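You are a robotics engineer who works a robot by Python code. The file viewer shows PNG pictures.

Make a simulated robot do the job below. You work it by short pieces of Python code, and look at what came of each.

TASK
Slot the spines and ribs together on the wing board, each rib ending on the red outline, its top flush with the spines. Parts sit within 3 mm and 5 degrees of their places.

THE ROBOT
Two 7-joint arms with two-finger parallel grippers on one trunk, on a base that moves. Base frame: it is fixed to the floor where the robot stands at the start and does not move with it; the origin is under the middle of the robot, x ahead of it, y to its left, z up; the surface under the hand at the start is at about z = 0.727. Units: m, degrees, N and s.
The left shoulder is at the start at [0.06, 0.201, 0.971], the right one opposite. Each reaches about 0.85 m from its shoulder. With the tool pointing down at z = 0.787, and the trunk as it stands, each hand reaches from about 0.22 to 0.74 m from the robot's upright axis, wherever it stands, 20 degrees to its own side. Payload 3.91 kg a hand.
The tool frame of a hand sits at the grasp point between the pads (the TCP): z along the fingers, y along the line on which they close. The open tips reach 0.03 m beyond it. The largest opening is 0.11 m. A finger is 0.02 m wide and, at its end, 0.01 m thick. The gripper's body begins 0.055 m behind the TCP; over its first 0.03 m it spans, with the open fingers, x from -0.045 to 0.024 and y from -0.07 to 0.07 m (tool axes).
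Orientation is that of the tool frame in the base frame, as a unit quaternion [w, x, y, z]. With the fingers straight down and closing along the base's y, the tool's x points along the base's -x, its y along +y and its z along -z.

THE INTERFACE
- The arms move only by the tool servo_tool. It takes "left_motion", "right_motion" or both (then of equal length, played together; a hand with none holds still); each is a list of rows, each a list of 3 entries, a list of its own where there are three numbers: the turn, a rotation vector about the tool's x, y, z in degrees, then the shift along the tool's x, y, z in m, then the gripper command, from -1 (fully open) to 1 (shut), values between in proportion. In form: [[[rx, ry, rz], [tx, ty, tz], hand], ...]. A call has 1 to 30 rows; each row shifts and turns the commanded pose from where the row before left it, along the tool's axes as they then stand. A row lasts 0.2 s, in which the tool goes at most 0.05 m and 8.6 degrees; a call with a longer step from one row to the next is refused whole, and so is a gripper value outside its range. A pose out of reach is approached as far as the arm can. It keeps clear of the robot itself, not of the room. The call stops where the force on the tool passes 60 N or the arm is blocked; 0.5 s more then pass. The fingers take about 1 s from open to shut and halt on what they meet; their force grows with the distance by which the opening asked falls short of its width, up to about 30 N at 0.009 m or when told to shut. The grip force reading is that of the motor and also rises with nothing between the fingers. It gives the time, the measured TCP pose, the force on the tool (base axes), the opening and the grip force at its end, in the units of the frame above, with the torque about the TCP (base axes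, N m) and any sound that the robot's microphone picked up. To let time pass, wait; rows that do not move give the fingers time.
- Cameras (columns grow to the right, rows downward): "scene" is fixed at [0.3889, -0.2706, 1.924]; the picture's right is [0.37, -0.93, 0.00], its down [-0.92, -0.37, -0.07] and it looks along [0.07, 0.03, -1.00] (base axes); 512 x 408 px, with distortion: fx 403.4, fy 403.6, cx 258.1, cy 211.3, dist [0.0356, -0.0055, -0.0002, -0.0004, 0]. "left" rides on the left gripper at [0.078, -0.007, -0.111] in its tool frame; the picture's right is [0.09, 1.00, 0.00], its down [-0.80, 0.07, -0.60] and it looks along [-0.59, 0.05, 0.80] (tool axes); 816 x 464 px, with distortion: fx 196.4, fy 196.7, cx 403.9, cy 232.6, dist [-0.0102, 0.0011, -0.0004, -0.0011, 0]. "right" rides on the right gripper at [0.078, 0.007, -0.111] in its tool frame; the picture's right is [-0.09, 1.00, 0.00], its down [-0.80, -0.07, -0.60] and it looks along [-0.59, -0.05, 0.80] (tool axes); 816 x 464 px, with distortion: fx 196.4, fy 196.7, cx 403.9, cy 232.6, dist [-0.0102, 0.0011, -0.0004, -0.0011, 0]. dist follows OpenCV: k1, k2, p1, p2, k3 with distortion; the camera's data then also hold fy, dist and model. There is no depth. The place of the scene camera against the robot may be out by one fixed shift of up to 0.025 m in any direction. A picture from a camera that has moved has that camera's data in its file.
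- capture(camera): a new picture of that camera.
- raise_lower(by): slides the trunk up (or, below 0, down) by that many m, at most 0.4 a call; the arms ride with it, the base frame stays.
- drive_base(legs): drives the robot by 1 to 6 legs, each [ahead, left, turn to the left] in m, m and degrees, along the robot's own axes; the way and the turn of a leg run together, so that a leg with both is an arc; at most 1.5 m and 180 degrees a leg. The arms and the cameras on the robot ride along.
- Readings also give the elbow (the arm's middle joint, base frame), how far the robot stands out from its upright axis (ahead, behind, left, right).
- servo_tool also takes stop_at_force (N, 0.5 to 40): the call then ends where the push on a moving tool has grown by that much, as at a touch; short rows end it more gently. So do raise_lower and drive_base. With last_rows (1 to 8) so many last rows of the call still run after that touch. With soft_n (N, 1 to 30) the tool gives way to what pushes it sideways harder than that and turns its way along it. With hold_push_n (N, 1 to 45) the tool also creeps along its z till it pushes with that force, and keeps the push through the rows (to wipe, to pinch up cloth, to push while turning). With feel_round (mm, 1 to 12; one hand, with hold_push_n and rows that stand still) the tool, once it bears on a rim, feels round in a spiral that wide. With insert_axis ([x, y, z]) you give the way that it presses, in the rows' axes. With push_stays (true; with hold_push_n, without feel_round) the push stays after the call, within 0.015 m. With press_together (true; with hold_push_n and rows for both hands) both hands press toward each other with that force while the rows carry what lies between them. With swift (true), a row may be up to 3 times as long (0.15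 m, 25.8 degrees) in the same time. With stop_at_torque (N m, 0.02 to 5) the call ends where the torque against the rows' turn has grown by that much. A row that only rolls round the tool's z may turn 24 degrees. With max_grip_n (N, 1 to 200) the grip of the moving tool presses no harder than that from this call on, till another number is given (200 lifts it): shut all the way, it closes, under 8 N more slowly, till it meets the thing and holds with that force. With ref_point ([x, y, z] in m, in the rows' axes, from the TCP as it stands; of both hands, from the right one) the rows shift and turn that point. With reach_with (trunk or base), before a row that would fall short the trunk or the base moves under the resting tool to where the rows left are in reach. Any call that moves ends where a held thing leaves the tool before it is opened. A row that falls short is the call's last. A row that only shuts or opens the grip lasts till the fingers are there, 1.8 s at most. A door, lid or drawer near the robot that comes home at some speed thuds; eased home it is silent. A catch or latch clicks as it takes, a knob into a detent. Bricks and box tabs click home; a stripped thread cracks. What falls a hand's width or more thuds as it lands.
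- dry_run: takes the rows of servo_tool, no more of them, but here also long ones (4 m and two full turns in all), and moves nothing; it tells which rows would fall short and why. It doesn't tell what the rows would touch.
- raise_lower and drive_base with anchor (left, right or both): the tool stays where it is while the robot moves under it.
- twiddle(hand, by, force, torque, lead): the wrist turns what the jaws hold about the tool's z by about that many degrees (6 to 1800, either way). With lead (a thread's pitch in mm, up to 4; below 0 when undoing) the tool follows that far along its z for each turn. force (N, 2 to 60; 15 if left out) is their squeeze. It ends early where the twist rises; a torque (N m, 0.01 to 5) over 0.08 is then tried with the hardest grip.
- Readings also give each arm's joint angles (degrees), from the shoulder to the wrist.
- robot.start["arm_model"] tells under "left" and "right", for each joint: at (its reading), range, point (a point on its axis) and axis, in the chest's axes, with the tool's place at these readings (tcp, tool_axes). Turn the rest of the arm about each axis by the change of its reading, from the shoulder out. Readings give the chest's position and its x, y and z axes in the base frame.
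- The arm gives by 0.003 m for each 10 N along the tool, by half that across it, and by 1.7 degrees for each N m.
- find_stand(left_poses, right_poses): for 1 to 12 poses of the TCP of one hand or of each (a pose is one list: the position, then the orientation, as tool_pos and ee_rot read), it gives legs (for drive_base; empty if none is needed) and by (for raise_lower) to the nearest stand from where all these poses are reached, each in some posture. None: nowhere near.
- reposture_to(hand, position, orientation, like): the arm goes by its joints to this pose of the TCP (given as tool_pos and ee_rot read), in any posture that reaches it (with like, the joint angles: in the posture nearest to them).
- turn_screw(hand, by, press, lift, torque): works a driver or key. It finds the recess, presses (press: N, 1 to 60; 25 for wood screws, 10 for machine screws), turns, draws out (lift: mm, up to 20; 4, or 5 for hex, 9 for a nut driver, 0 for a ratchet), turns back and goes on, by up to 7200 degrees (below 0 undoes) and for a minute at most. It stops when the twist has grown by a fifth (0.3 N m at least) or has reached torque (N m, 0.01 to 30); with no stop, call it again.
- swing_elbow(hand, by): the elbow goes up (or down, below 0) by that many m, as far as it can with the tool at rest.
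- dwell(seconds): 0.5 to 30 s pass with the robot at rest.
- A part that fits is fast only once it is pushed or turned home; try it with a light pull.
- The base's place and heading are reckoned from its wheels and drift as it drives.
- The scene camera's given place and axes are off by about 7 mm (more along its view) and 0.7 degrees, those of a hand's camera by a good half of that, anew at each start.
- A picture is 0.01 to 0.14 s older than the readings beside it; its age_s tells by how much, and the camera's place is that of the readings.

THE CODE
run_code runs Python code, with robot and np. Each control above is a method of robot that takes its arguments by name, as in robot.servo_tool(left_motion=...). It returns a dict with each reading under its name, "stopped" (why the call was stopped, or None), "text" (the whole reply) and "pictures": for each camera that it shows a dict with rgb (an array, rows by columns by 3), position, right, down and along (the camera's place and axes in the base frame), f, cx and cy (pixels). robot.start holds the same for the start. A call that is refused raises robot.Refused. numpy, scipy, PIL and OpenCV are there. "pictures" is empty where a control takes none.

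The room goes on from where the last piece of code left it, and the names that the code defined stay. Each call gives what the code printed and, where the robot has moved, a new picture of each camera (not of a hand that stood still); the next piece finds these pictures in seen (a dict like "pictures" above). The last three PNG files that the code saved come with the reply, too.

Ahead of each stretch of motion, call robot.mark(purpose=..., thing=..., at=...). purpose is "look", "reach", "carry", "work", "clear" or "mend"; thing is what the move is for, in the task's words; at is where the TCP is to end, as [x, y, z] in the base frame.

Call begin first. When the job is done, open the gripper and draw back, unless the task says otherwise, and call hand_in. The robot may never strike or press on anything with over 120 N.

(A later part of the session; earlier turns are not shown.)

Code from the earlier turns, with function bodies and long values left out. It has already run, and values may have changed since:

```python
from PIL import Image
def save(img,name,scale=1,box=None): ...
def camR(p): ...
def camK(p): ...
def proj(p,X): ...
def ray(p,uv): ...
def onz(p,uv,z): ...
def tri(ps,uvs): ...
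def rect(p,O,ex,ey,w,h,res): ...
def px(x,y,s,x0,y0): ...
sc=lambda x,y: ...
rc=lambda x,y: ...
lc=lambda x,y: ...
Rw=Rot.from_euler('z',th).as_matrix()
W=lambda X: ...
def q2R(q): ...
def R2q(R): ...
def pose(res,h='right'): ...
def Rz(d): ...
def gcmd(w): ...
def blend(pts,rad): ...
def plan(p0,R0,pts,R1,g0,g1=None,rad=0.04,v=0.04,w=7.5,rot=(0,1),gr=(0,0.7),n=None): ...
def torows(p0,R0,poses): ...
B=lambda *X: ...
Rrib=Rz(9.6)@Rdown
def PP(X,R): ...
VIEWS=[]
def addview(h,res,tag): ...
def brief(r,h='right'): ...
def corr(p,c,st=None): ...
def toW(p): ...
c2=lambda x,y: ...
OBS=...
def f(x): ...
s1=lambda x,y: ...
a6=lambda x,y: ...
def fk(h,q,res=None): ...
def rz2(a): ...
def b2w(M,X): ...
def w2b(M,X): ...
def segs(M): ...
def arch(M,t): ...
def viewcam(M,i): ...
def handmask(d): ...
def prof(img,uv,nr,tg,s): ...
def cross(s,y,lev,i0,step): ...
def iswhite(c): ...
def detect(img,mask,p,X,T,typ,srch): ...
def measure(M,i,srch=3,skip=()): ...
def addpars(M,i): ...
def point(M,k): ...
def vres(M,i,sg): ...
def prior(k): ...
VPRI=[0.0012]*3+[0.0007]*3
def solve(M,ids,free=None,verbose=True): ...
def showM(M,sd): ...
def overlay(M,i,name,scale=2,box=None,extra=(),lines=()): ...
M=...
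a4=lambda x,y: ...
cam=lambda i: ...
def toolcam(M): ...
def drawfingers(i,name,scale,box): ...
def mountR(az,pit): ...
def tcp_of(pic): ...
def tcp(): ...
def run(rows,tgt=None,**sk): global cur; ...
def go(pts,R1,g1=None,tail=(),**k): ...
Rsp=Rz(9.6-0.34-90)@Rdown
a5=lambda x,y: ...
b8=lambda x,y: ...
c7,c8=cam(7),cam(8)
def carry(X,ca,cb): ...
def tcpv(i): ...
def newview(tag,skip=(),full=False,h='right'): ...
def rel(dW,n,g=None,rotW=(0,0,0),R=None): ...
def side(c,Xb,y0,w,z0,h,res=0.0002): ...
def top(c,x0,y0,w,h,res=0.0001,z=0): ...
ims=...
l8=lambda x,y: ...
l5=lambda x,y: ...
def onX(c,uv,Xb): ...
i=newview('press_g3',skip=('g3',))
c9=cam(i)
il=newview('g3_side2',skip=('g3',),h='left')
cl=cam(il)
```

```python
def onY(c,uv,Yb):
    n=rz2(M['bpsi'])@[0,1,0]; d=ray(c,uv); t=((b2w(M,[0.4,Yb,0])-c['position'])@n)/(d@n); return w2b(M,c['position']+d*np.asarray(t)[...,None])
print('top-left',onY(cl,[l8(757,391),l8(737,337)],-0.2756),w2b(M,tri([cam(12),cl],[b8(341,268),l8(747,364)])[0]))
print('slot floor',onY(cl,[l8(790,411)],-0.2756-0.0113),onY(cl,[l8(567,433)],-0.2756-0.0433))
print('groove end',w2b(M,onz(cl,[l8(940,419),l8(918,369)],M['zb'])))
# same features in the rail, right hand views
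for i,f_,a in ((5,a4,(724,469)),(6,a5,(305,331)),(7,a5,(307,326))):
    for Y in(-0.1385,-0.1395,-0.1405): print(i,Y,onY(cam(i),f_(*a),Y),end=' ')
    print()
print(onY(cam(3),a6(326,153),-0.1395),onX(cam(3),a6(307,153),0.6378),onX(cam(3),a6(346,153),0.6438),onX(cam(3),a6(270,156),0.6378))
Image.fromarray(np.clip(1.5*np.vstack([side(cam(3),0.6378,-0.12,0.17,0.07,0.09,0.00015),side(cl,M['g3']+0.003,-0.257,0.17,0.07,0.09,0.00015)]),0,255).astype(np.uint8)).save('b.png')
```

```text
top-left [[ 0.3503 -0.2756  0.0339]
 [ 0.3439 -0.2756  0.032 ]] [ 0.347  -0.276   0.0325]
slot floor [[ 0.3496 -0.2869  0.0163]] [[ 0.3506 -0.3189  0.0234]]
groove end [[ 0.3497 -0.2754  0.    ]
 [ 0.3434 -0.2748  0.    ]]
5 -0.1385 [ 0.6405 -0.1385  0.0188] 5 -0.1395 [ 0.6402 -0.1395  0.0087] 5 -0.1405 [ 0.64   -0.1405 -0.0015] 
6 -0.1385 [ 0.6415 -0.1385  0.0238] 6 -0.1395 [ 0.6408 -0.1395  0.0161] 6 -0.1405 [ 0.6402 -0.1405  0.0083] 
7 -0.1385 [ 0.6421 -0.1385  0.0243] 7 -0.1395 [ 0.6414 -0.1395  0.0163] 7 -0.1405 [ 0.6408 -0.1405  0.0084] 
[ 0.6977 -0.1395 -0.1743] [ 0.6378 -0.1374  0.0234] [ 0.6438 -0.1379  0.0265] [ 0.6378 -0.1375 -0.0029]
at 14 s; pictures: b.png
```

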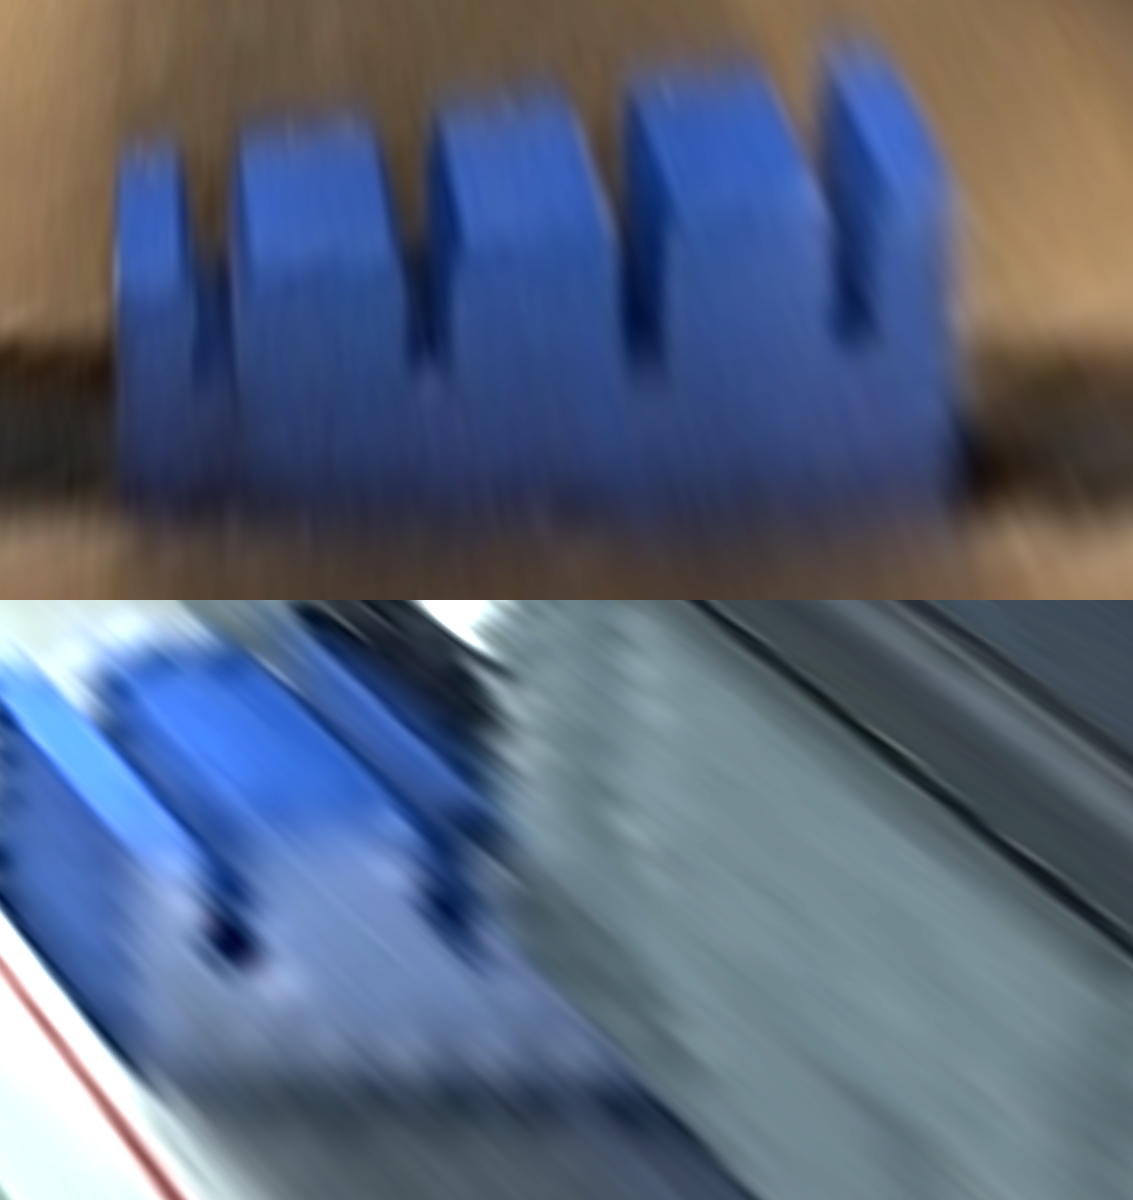

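```python
X,e=tri([cam(3),cam(8),cam(10)],[c2(240,408),(86,111),(41,112)]); print('chest bottom corner',Rw@X,e)
print('top corner',Rw@onz(cam(3),c2(108,461),0.80),Rw@onz(cam(0),sc(678,1020),0.80),Rw@onz(cam(0),sc(130,808),0.80))
CH=np.array([Rw@onz(cam(0),sc(*q),0.80) for q in [(125,810),(260,803),(400,825),(520,875),(620,950),(678,1020)]]); print(CH)
print('table edge',onz(cam(8),[(180,15),(215,85),(300,255)],0.702))
print('base rim',[ (z,(Rw@onz(cam(8),(208,88),z)).round(3),(Rw@onz(cam(8),(170,55),z)).round(3)) for z in(0.2,0.3,0.4)])
print('rim start',[ (z,(Rw@onz(cam(1),(415,50),z)).round(3),(Rw@onz(cam(1),(405,5),z)).round(3)) for z in(0.2,0.3,0.4)])
T={'tallshort':(0.704,-0.02),'g4':(0.30,-0.72),'farlong':(0.704,-0.60),'nearlong':(0.641,-0.62),'ribL':(0.43,0.25),'slot16':(0.43,-0.77),'slot1':(0.40,-0.29)}
for phi in(20,25,30):
    Q=Rz(phi)[:2,:2]; sh=np.array([0.175,-0.30]); b=sh-Q@[0.06,-0.2]
    print(phi,'base',b,'chest',(CH[:,:2]@Q.T+b).round(3).tolist(),{k:round(float(np.linalg.norm(np.array(v)-sh)),3) for k,v in T.items()})
print(robot.find_stand(right_poses=[PP((.704,-.02,.81),Rsp),PP((.704,-.60,.81),Rsp),PP((.30,-.72,.81),Rsp),PP((.43,.25,.8),Rrib),PP((.43,-.77,.85),Rrib),PP((.40,-.29,.78),Rrib)])['text'])
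save(VIEWS[8]['pic']['rgb'],'a.png',4,(0,0,330,300))
```

```text
chest bottom corner [ 0.127  -0.2298  0.7196] [array([-0.55,  0.13]), array([0.08, 0.01]), array([ 1.37, -0.04])]
top corner [ 0.1379 -0.225   0.8   ] [ 0.1404 -0.2305  0.8   ] [0.1339 0.2209 0.8   ]
[[ 0.1311  0.2238  0.8   ]
 [ 0.1737  0.1306  0.8   ]
 [ 0.1977  0.0244  0.8   ]
 [ 0.1966 -0.0761  0.8   ]
 [ 0.1725 -0.1693  0.8   ]
 [ 0.1404 -0.2305  0.8   ]]
table edge [[ 0.1961 -0.199   0.702 ]
 [ 0.1948 -0.2406  0.702 ]
 [ 0.1882 -0.4381  0.702 ]]
base rim [(0.2, array([-0.185, -0.235,  0.2  ]), array([-0.253, -0.166,  0.2  ])), (0.3, array([-0.103, -0.229,  0.3  ]), array([-0.161, -0.17 ,  0.3  ])), (0.4, array([-0.022, -0.224,  0.4  ]), array([-0.07 , -0.174,  0.4  ]))]
rim start [(0.2, array([ 0.176, -0.209,  0.2  ]), array([ 0.067, -0.234,  0.2  ])), (0.3, array([ 0.188, -0.214,  0.3  ]), array([ 0.09 , -0.236,  0.3  ])), (0.4, array([ 0.199, -0.218,  0.4  ]), array([ 0.113, -0.238,  0.4  ]))]
20 base [ 0.0502 -0.1326] chest [[0.097, 0.123], [0.169, 0.05], [0.228, -0.042], [0.261, -0.137], [0.27, -0.233], [0.261, -0.301]] {'tallshort': 0.599, 'g4': 0.438, 'farlong': 0.608, 'nearlong': 0.565, 'ribL': 0.606, 'slot16': 0.535, 'slot1': 0.225}
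25 base [ 0.0361 -0.1441] chest [[0.06, 0.114], [0.138, 0.048], [0.205, -0.038], [0.246, -0.13], [0.264, -0.225], [0.261, -0.294]] {'tallshort': 0.599, 'g4': 0.438, 'farlong': 0.608, 'nearlong': 0.565, 'ribL': 0.606, 'slot16': 0.535, 'slot1': 0.225}
30 base [ 0.023  -0.1568] chest [[0.025, 0.103], [0.108, 0.043], [0.182, -0.037], [0.231, -0.124], [0.257, -0.217], [0.26, -0.286]] {'tallshort': 0.599, 'g4': 0.438, 'farlong': 0.608, 'nearlong': 0.565, 'ribL': 0.606, 'slot16': 0.535, 'slot1': 0.225}
legs: [[0.15, 0.0, 0.0], [0.0, 0.0, 15.0]]
by: 0.1
at 14 s; pictures: scene, a.png
```

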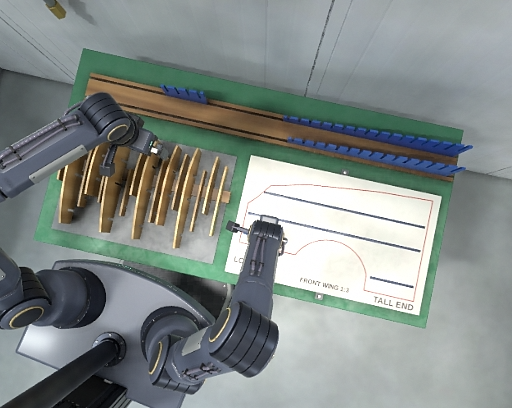

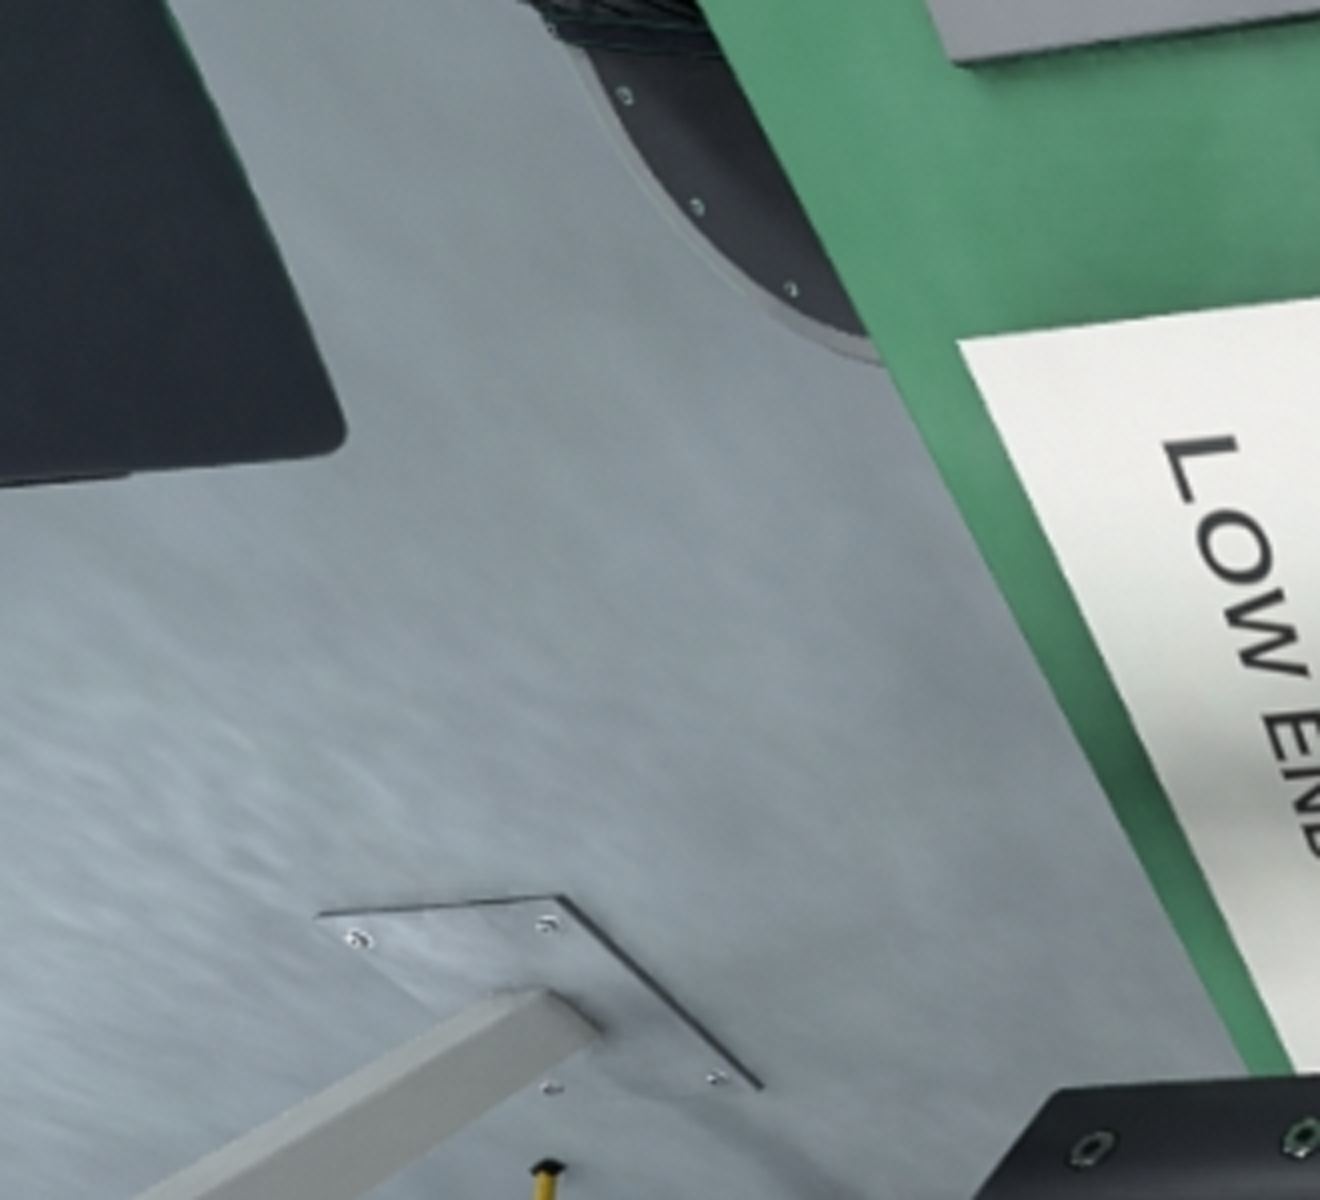

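```python
robot.mark(purpose='clear',thing='low short spine',at=B(0.347,-0.338,0.862).tolist())
run(rel([0,0,0],1,g=gcmd(0.03)))
cur=robot.raise_lower(by=0.08); brief(cur)
i=newview('after_g3',skip=('g3',)); il=newview('after_g3',skip=('g3',),h='left')
addview('scene',cur,'after_g3')
save(VIEWS[i]['pic']['rgb'],'a.png',4,(230,30,630,290)); save(VIEWS[il]['pic']['rgb'],'b.png',2.4,(0,0,680,310))
```

```text
t 16.0 stop None | W [ 0.3448 -0.339   0.7809] read-cam [ 0.2 -0.2 -0.8] F [ 0.3 -1.1  0.1] T [-0.03  0.01  0.03] w 0.0298 gf 0.1
t 17.6 stop None W [ 0.3464 -0.3385  0.8597] F [-0.2 -0.5  0.2] T [ 0.03 -0.02  0.  ] w 0.0298 gf 0.0 j [-0.3, 29.7, -13.8, 116.0, -23.9, 33.3, 89.1] chest [0.0031, -0.0004, 1.0508]
14 right after_g3 n 231 mad 0.21 [ 0.  -0.3  0.6  2.1 -1.7  0.2]
15 left after_g3 n 242 mad 0.18 [-0.3  2.7 -1.  -0.1 -0.1  0.7]
at 18 s; pictures: scene, right, left, a.png, b.png
```

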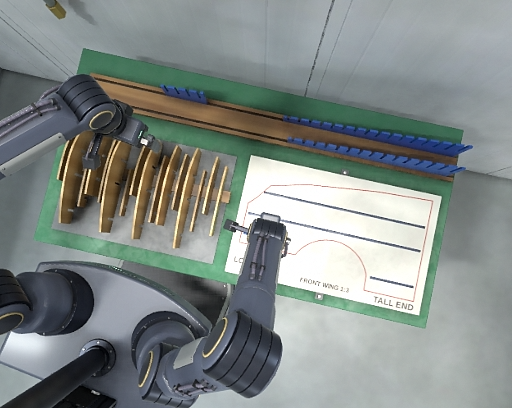

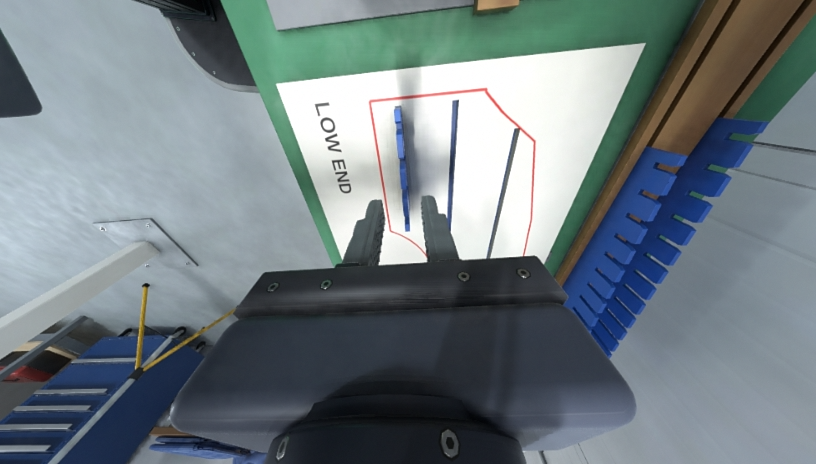

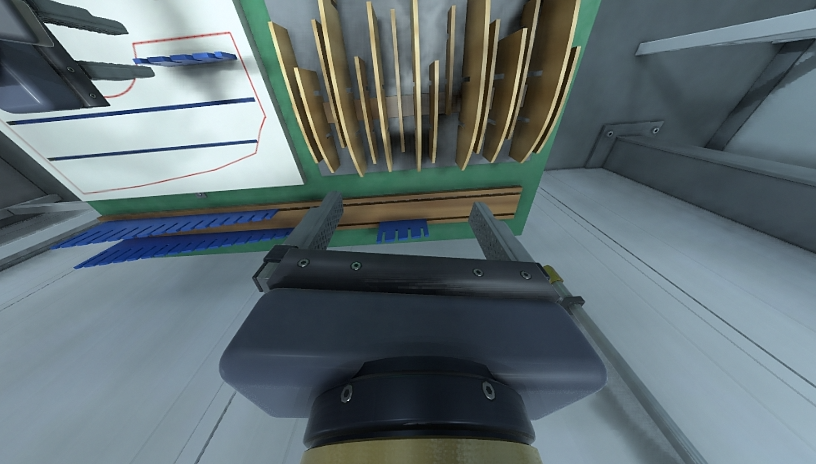

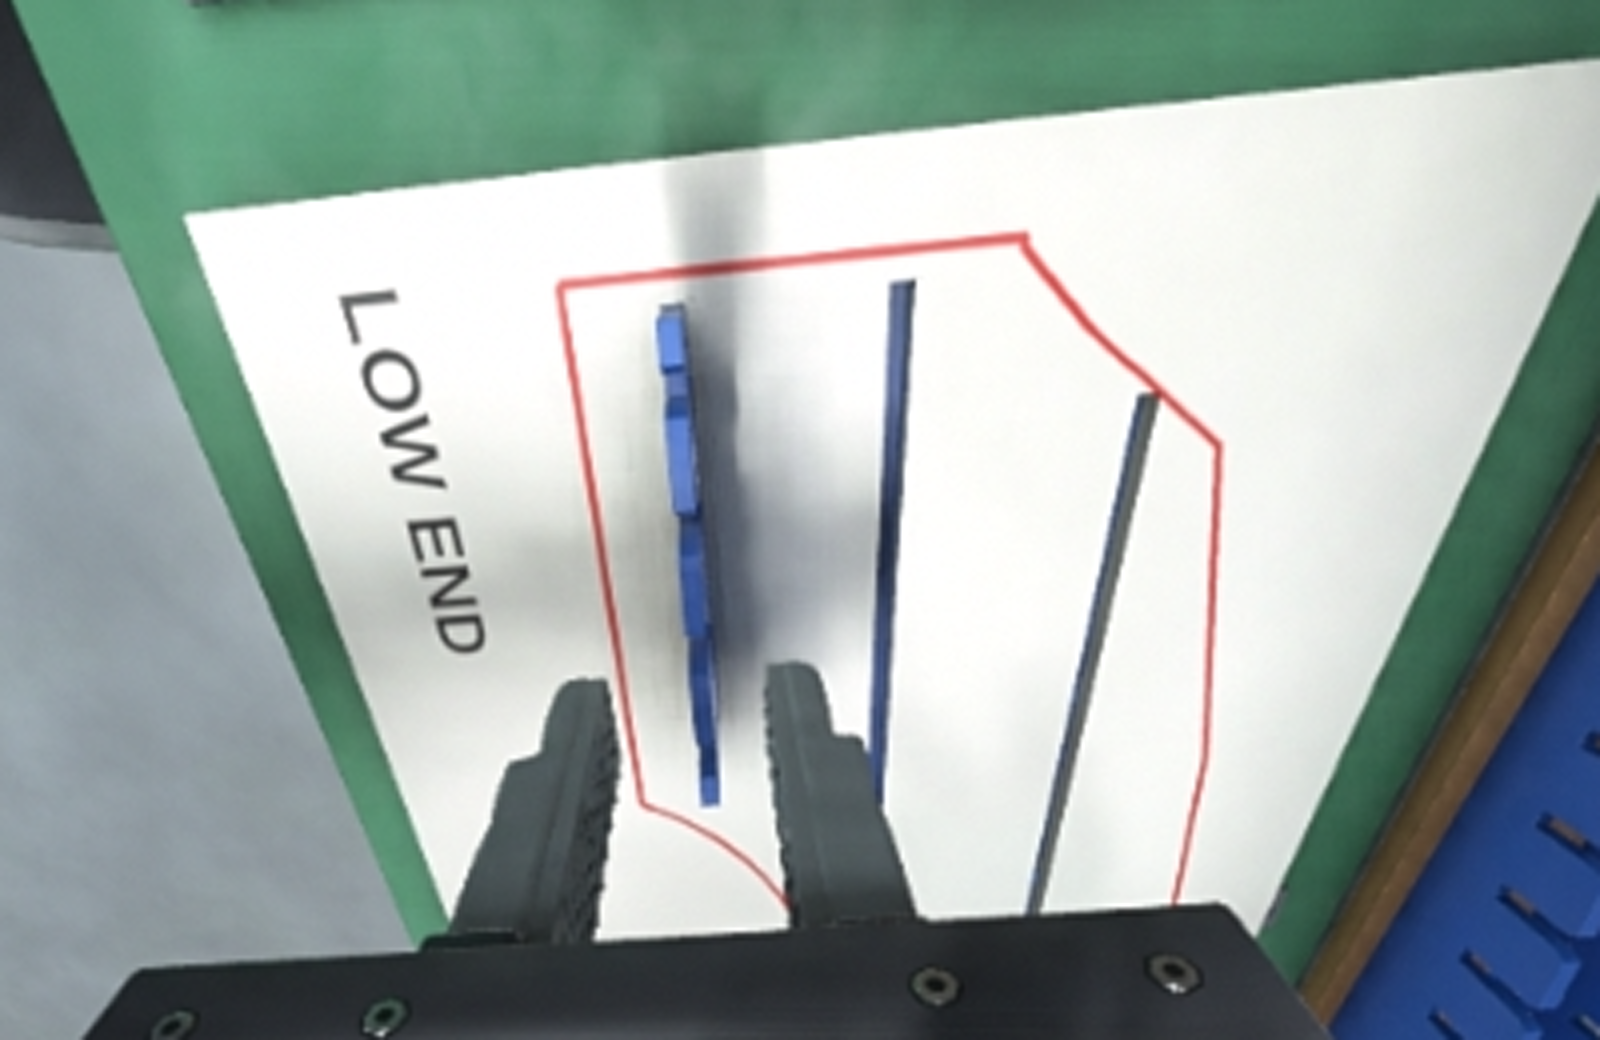

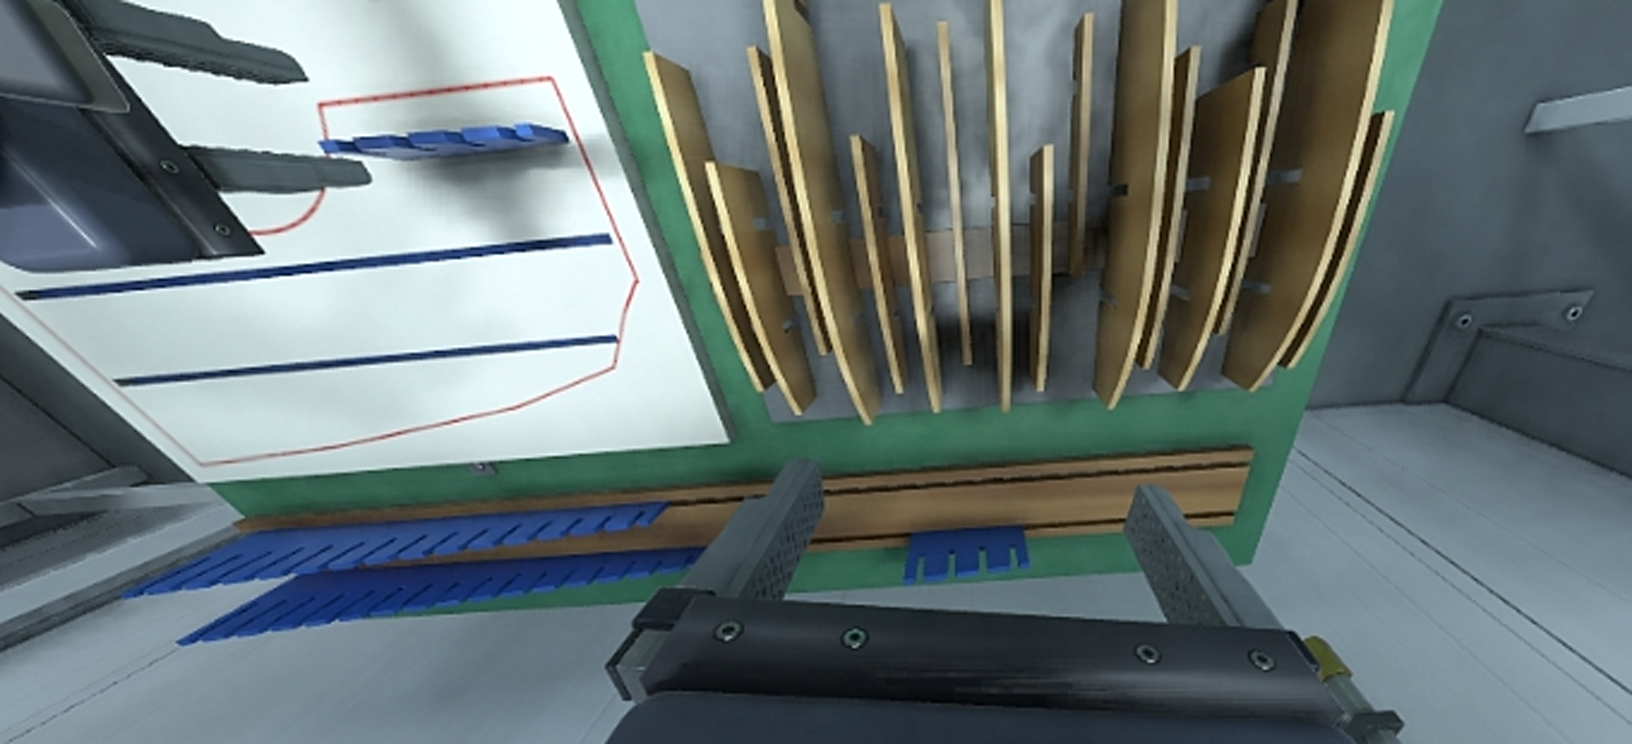

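```python
d=(Rw@[0.0375,-0.147,0])[:2]; t=np.radians(31.6); V=np.array([[np.sin(t),-(1-np.cos(t))],[1-np.cos(t),np.sin(t)]])/t
al=np.linalg.solve(V,d); print(d,al)
robot.mark(purpose='reach',thing='tall short spine',at=B(0.51,-0.253,0.86).tolist())
cur=robot.drive_base(legs=[[float(al[0]),float(al[1]),31.6]]); print(cur['text'])
```

```text
[ 0.0615 -0.1387] [ 0.0217 -0.1521]
time: 19.8
left_tool_pos: [0.4368, 0.188, 1.0497]
left_ee_rot: [0.0, -0.271, 0.963, 0.0]
left_contact_force: [0.2, 0.4, 0.1]
left_wrist_torque: [0.01, 0.01, 0.02]
left_gripper_width: 0.1097
left_grip_force: 0.0
left_joint angles: [-24.6, 32.9, -2.3, 82.2, -18.0, 73.7, 29.0]
left_elbow: [0.1327, 0.1752, 1.3449]
right_tool_pos: [0.5441, -0.1662, 0.8584]
right_ee_rot: [-0.001, 0.417, 0.909, -0.001]
right_contact_force: [0.6, 0.1, -0.7]
right_wrist_torque: [-0.02, 0.03, 0.02]
right_gripper_width: 0.0298
right_grip_force: 0.1
right_joint angles: [-0.3, 29.7, -13.8, 116.0, -23.9, 33.3, 89.1]
right_elbow: [0.413, -0.2793, 1.3273]
trunk travel left (down, up): [-0.495, 0.095]
robot x, y, heading: [0.0618, -0.1386, 31.2]
stands out: [0.542, 0.287, 0.295, 0.363]
chest position: [0.0635, -0.1371, 1.0497]
chest axes: [[0.8536, 0.521, -0.002], [-0.521, 0.8536, 0.0006], [0.002, 0.0006, 1.0]]
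at 20 s; pictures: scene, right, left
```

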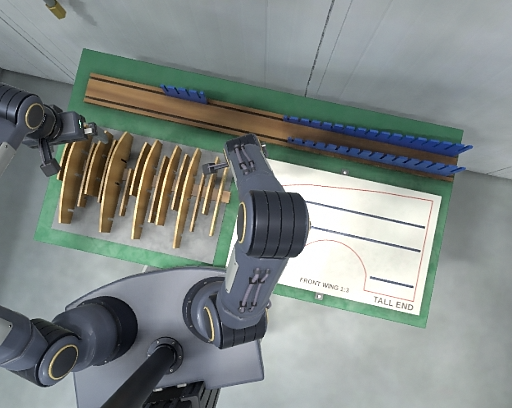

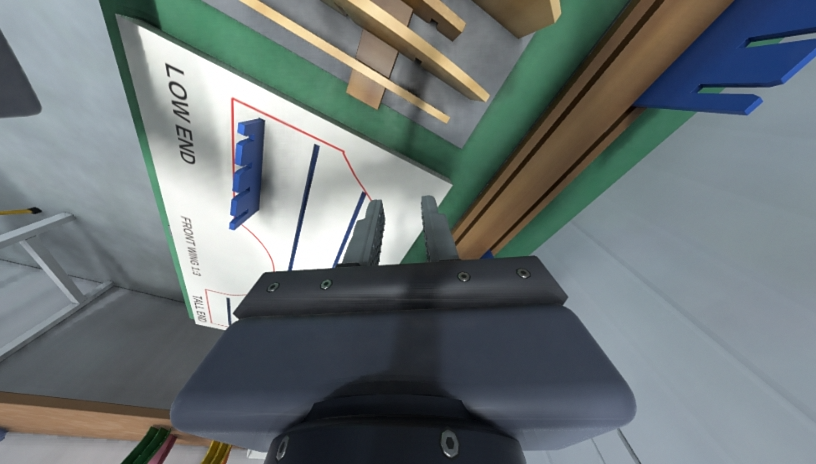

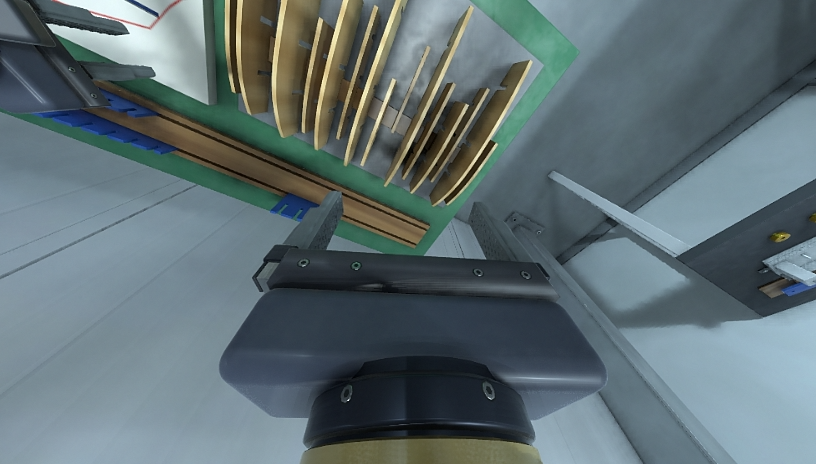

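```python
STAND=1; VPRI[:]=[0.0014]*3+[0.0009]*3
addview('right',cur,'stand1'); ir=len(VIEWS)-1; addview('left',cur,'stand1'); il=len(VIEWS)-1; addview('scene',cur,'stand1'); isc=len(VIEWS)-1
VIEWS[isc]['stand']=0
for j in range(len(VIEWS)): addpars(M,j)
OBS[ir]={'bNL':np.array([117.5,14]),'bFL':np.array([452,185.]),'oNL':np.array([232.5,98.5]),'g2L':np.array([317,145.])}
fr=['s1_%d'%k for k in range(3)]
solve(M,[ir],fr); del OBS[ir]
for s_ in (5,2.5):
    for j in (ir,il): measure(M,j,s_,skip=('g3',))
    solve(M,[ir,il],fr+['v%d_%d'%(j,k) for j in(ir,il) for k in range(6)])
ids=[i for i,d in enumerate(VIEWS) if d.get('meas')]
sd=solve(M,ids); showM(M,sd); print(ir,il,isc,toolcam(M)['position'])
Image.fromarray(np.clip(1.4*np.vstack([side(cam(15),0.7008,0.08,0.22,0.12,0.14,0.00025),side(cam(ir),0.7008,0.08,0.22,0.12,0.14,0.00025)]),0,255).astype(np.uint8)).save('b.png')
overlay(M,ir,'a.png',3,(100,0,500,340))
```

```text
17 right stand1 n 8 mad 0.30 [0. 0. 0. 0. 0. 0.]
17 right stand1 n 204 mad 0.13 [-0.1  0.2  0.7 -0.3 -0.4 -0.1]
18 left stand1 n 52 mad 0.16 [-0.3 -0.3 -1.1 -0.3  0.4 -0.1]
17 right stand1 n 210 mad 0.12 [ 0.   0.3  0.7 -0.3 -0.3 -0.1]
18 left stand1 n 54 mad 0.15 [-0.3 -0.3 -1.  -0.3  0.4 -0.1]
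0 scene start n 306 mad 0.17 [0. 0. 0. 0. 0. 0.]
1 right start n 312 mad 0.17 [-0.9 -0.8  0.6 -0.   1.1 -1.3]
2 left start n 297 mad 0.25 [ 0.2 -0.8  1.4  0.2  0.5 -0.7]
3 right in1 n 130 mad 0.23 [ 0.  -0.   0.5  0.7  0.5 -0.6]
4 scene in1 n 291 mad 0.17 [0. 0. 0. 0. 0. 0.]
5 right hover_s3 n 130 mad 0.30 [-0.1 -0.1 -0.2 -0.1  1.   0.4]
6 right pre_s3 n 120 mad 0.34 [ 1.1 -0.4 -0.3 -0.8 -0.4  0.3]
7 right grip_s3 n 122 mad 0.33 [ 1.1 -0.3 -0.1 -0.7 -0.5  0.4]
8 right hover_g3 n 255 mad 0.11 [-0.3 -0.6 -1.  -0.3  0.3  0.6]
9 right low_g3 n 259 mad 0.14 [-0.4  1.5  0.8  0.2 -0.2 -0.4]
10 right in_g3 n 259 mad 0.13 [-0.3  0.6 -0.4 -0.3 -0.5  0.9]
11 left g3_side n 219 mad 0.20 [-0.  -0.3  0.4  0.1 -0.1 -0.1]
12 right press_g3 n 258 mad 0.12 [-0.6  0.7 -1.1  0.6 -0.7  0.1]
13 left g3_side2 n 208 mad 0.22 [ 0.7  0.  -0.4 -0.7 -1.1 -0.1]
14 right after_g3 n 231 mad 0.14 [-0.3 -0.9  0.6  1.4 -0.9  0.2]
15 left after_g3 n 242 mad 0.17 [-0.4  1.5 -0.2  0.3  0.2  0.3]
17 right stand1 n 210 mad 0.16 [ 0.8 -0.2  0.4 -0.4  0.  -0.3]
18 left stand1 n 54 mad 0.13 [-0.4 -0.2 -0.9 -0.1  0.5 -0. ]
bpsi=-0.0067(1.7) zb=0.7212(2.2) g1=0.4764(0.9) g2=0.4064(0.8) g3=0.3463(0.8) g4=0.3011(0.9) g1L=-0.3071(1.0) g2L=-0.2751(0.8) gR=-0.7845(1.3) g3R=-0.4006(0.9) g4L=-0.6596(1.3) ox1=0.3172(0.8) ox2=0.2612(0.9) oyl=-0.2678(0.8) oyr=-0.7933(1.3) xn=0.2259(0.9) xf=0.5767(0.9) yl=-0.2447(0.8) yr=-0.8163(1.3) acx=0.2658(1.0) acy=-0.5386(0.9) ar=0.1154(0.5) cscene0=-0.0006(3.1) cscene1=-0.0025(3.3) cscene2=0.0035(1.8) cscene3=-0.0073(3.9) cscene4=0.0034(3.8) cscene5=0.0211(2.9) cright0=0.0006(0.6) cright1=-0.0044(1.1) cright2=-0.0034(1.5) cright3=0.0031(0.8) cright4=-0.0037(1.4) cright5=0.0029(1.8) cleft0=0.0014(1.3) cleft1=0.0035(1.3) cleft2=0.0041(1.6) cleft3=-0.0023(1.1) cleft4=-0.0004(1.6) cleft5=-0.0069(1.8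) aL_x=0.3178(0.8) aL_y=-0.4338(0.9) aR_x=0.2609(1.1) aR_y=-0.6489(1.3) nose_x=0.4377(0.8) nose_y=-0.2684(0.9) o2_x=0.5016(1.0) o2_y=-0.3228(1.0) oFR_x=0.5565(1.4) oFR_y=-0.7941(1.6) s1_0=0.0013(0.9) s1_1=0.0007(0.9) s1_2=0.0015(1.5)
17 18 19 [ 0.079   0.0101 -0.1063]
at 20 s; pictures: b.png, a.png
```

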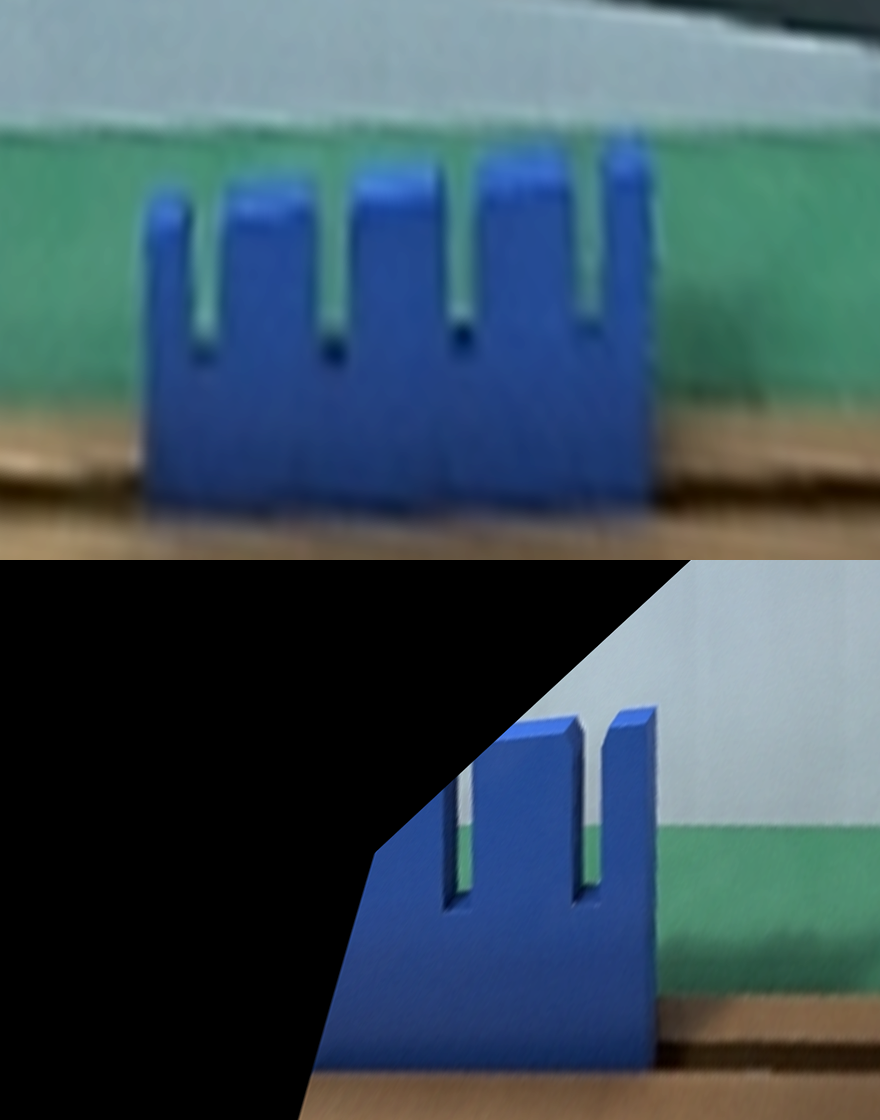

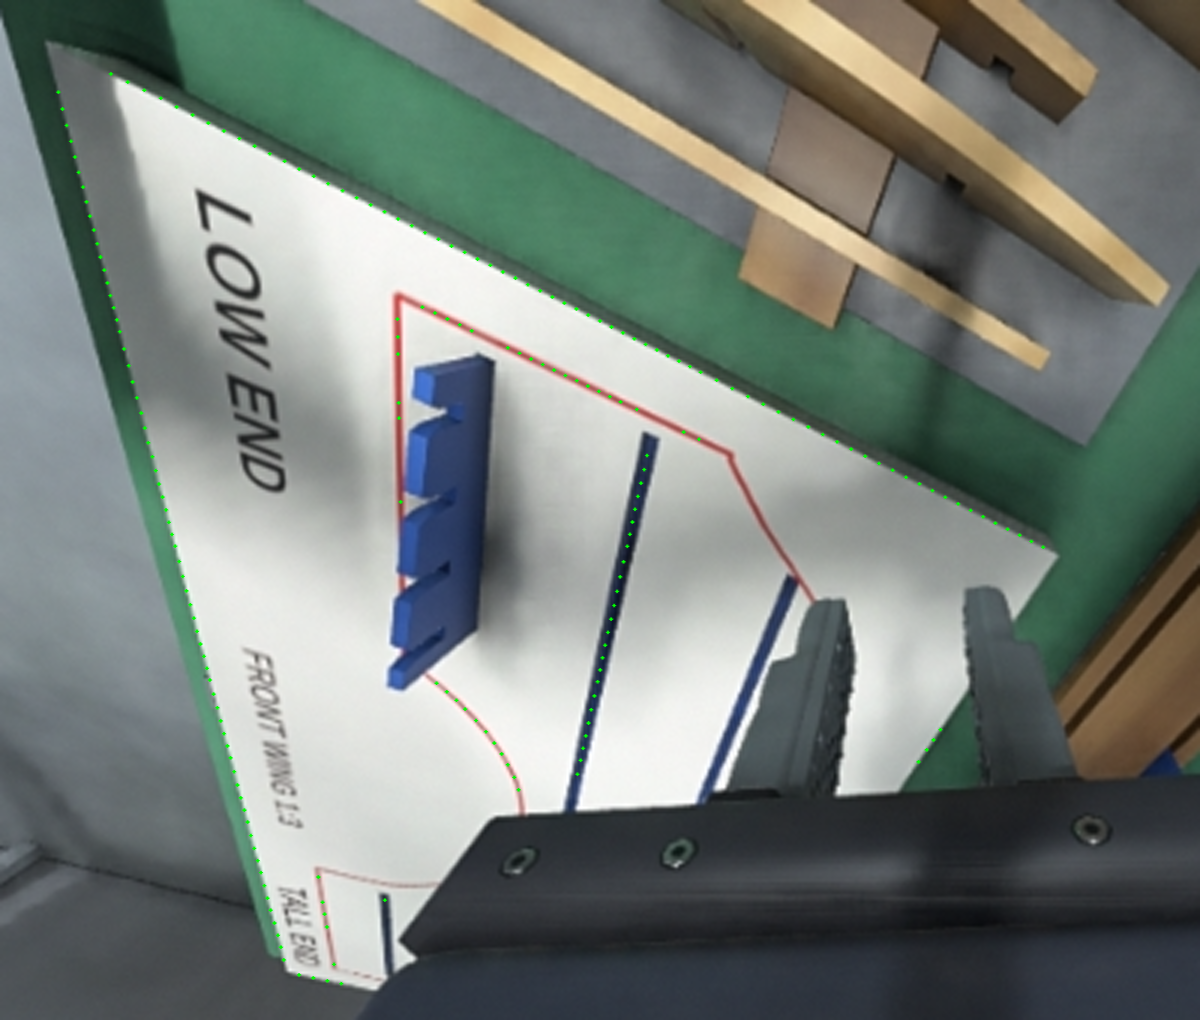

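```python
f6=lambda x,y:px(x,y,6,260,180); f10=lambda x,y:px(x,y,10,315,185)
TOOLOBS=[([.01,-.0551,.03],f6(438,143),(0.7,1)),([.01,.0551,.03],f6(1282,72),(0.7,1)),([.01,-.02265,.03],f10(568,155),(0.6,1)),([.01,.02265,.03],f10(1166,103),(0.6,1)),([.01,0,.03],b8(412,862),(0.3,1)),([.01,0,-.036],b8(395,1380),(0.6,50))]
_vres=vres
def vres(M,i,sg):
    r=_vres(M,i,sg)
    if i==1:
        t=toolcam(M); r=np.r_[r,((proj(t,[o[0] for o in TOOLOBS])-np.array([o[1] for o in TOOLOBS]))/np.array([o[2] for o in TOOLOBS])).ravel(),(M['g1']-M['g4']-0.175)/0.0001,(M['xf']-M['xn']-0.3502)/0.0003,(M['yl']-M['yr']-0.5702)/0.0003]
    return r
sd=solve(M,ids,verbose=False); showM(M,sd); t=toolcam(M); print(t['position'],proj(t,[o[0] for o in TOOLOBS])-np.array([o[1] for o in TOOLOBS]))
Image.fromarray(np.clip(1.4*side(cam(17),M['g3']+0.003,-0.26,0.16,0.07,0.08,0.0001),0,255).astype(np.uint8)).save('b.png')
Image.fromarray(np.clip(1.4*np.vstack([side(cam(j),0.6378,-0.30,0.56,0.14,0.16,0.00035) for j in (15,14,0)]),0,255).astype(np.uint8)).save('a.png')
Image.fromarray(np.clip(1.4*np.vstack([side(cam(j),0.7008,-0.30,0.56,0.14,0.16,0.00035) for j in (15,14,0)]),0,255).astype(np.uint8)).save('c.png')
```

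```text
bpsi=-0.0067(1.7) zb=0.7239(0.9) g1=0.4753(0.5) g2=0.4054(0.5) g3=0.3454(0.6) g4=0.3003(0.6) g1L=-0.3079(0.7) g2L=-0.2759(0.6) gR=-0.7843(0.8) g3R=-0.4012(0.7) g4L=-0.6597(1.0) ox1=0.3164(0.6) ox2=0.2605(0.6) oyl=-0.2687(0.5) oyr=-0.7930(0.6) xn=0.2253(0.6) xf=0.5755(0.6) yl=-0.2456(0.5) yr=-0.8159(0.6) acx=0.2652(0.7) acy=-0.5390(0.5) ar=0.1152(0.4) cscene0=-0.0003(3.0) cscene1=-0.0033(3.1) cscene2=0.0036(1.7) cscene3=-0.0058(3.8) cscene4=0.0047(3.6) cscene5=0.0205(1.6) cright0=0.0007(0.6) cright1=-0.0044(1.1) cright2=-0.0033(1.4) cright3=0.0020(0.2) cright4=-0.0015(0.4) cright5=0.0017(0.8) cleft0=0.0015(1.3) cleft1=0.0035(1.3) cleft2=0.0043(1.5) cleft3=-0.0037(0.7) cleft4=0.0002(0.9) cleft5=-0.0090(1.0) aL_x=0.3170(0.5) aL_y=-0.4344(0.7) aR_x=0.2602(0.9) aR_y=-0.6491(1.0) nose_x=0.4367(0.5) nose_y=-0.2693(0.6) o2_x=0.5005(0.6) o2_y=-0.3235(0.8) oFR_x=0.5553(1.2) oFR_y=-0.7939(1.2) s1_0=0.0007(0.9) s1_1=0.0010(0.8) s1_2=0.0015(1.5)
[ 0.078   0.0089 -0.1086] [[-0.7995 -0.3123]
 [-0.1227  0.576 ]
 [ 0.9029 -0.1066]
 [-0.7498  0.5898]
 [ 0.0336  0.3912]
 [-0.0522 -5.3894]]
at 20 s; pictures: b.png, a.png, c.png
```

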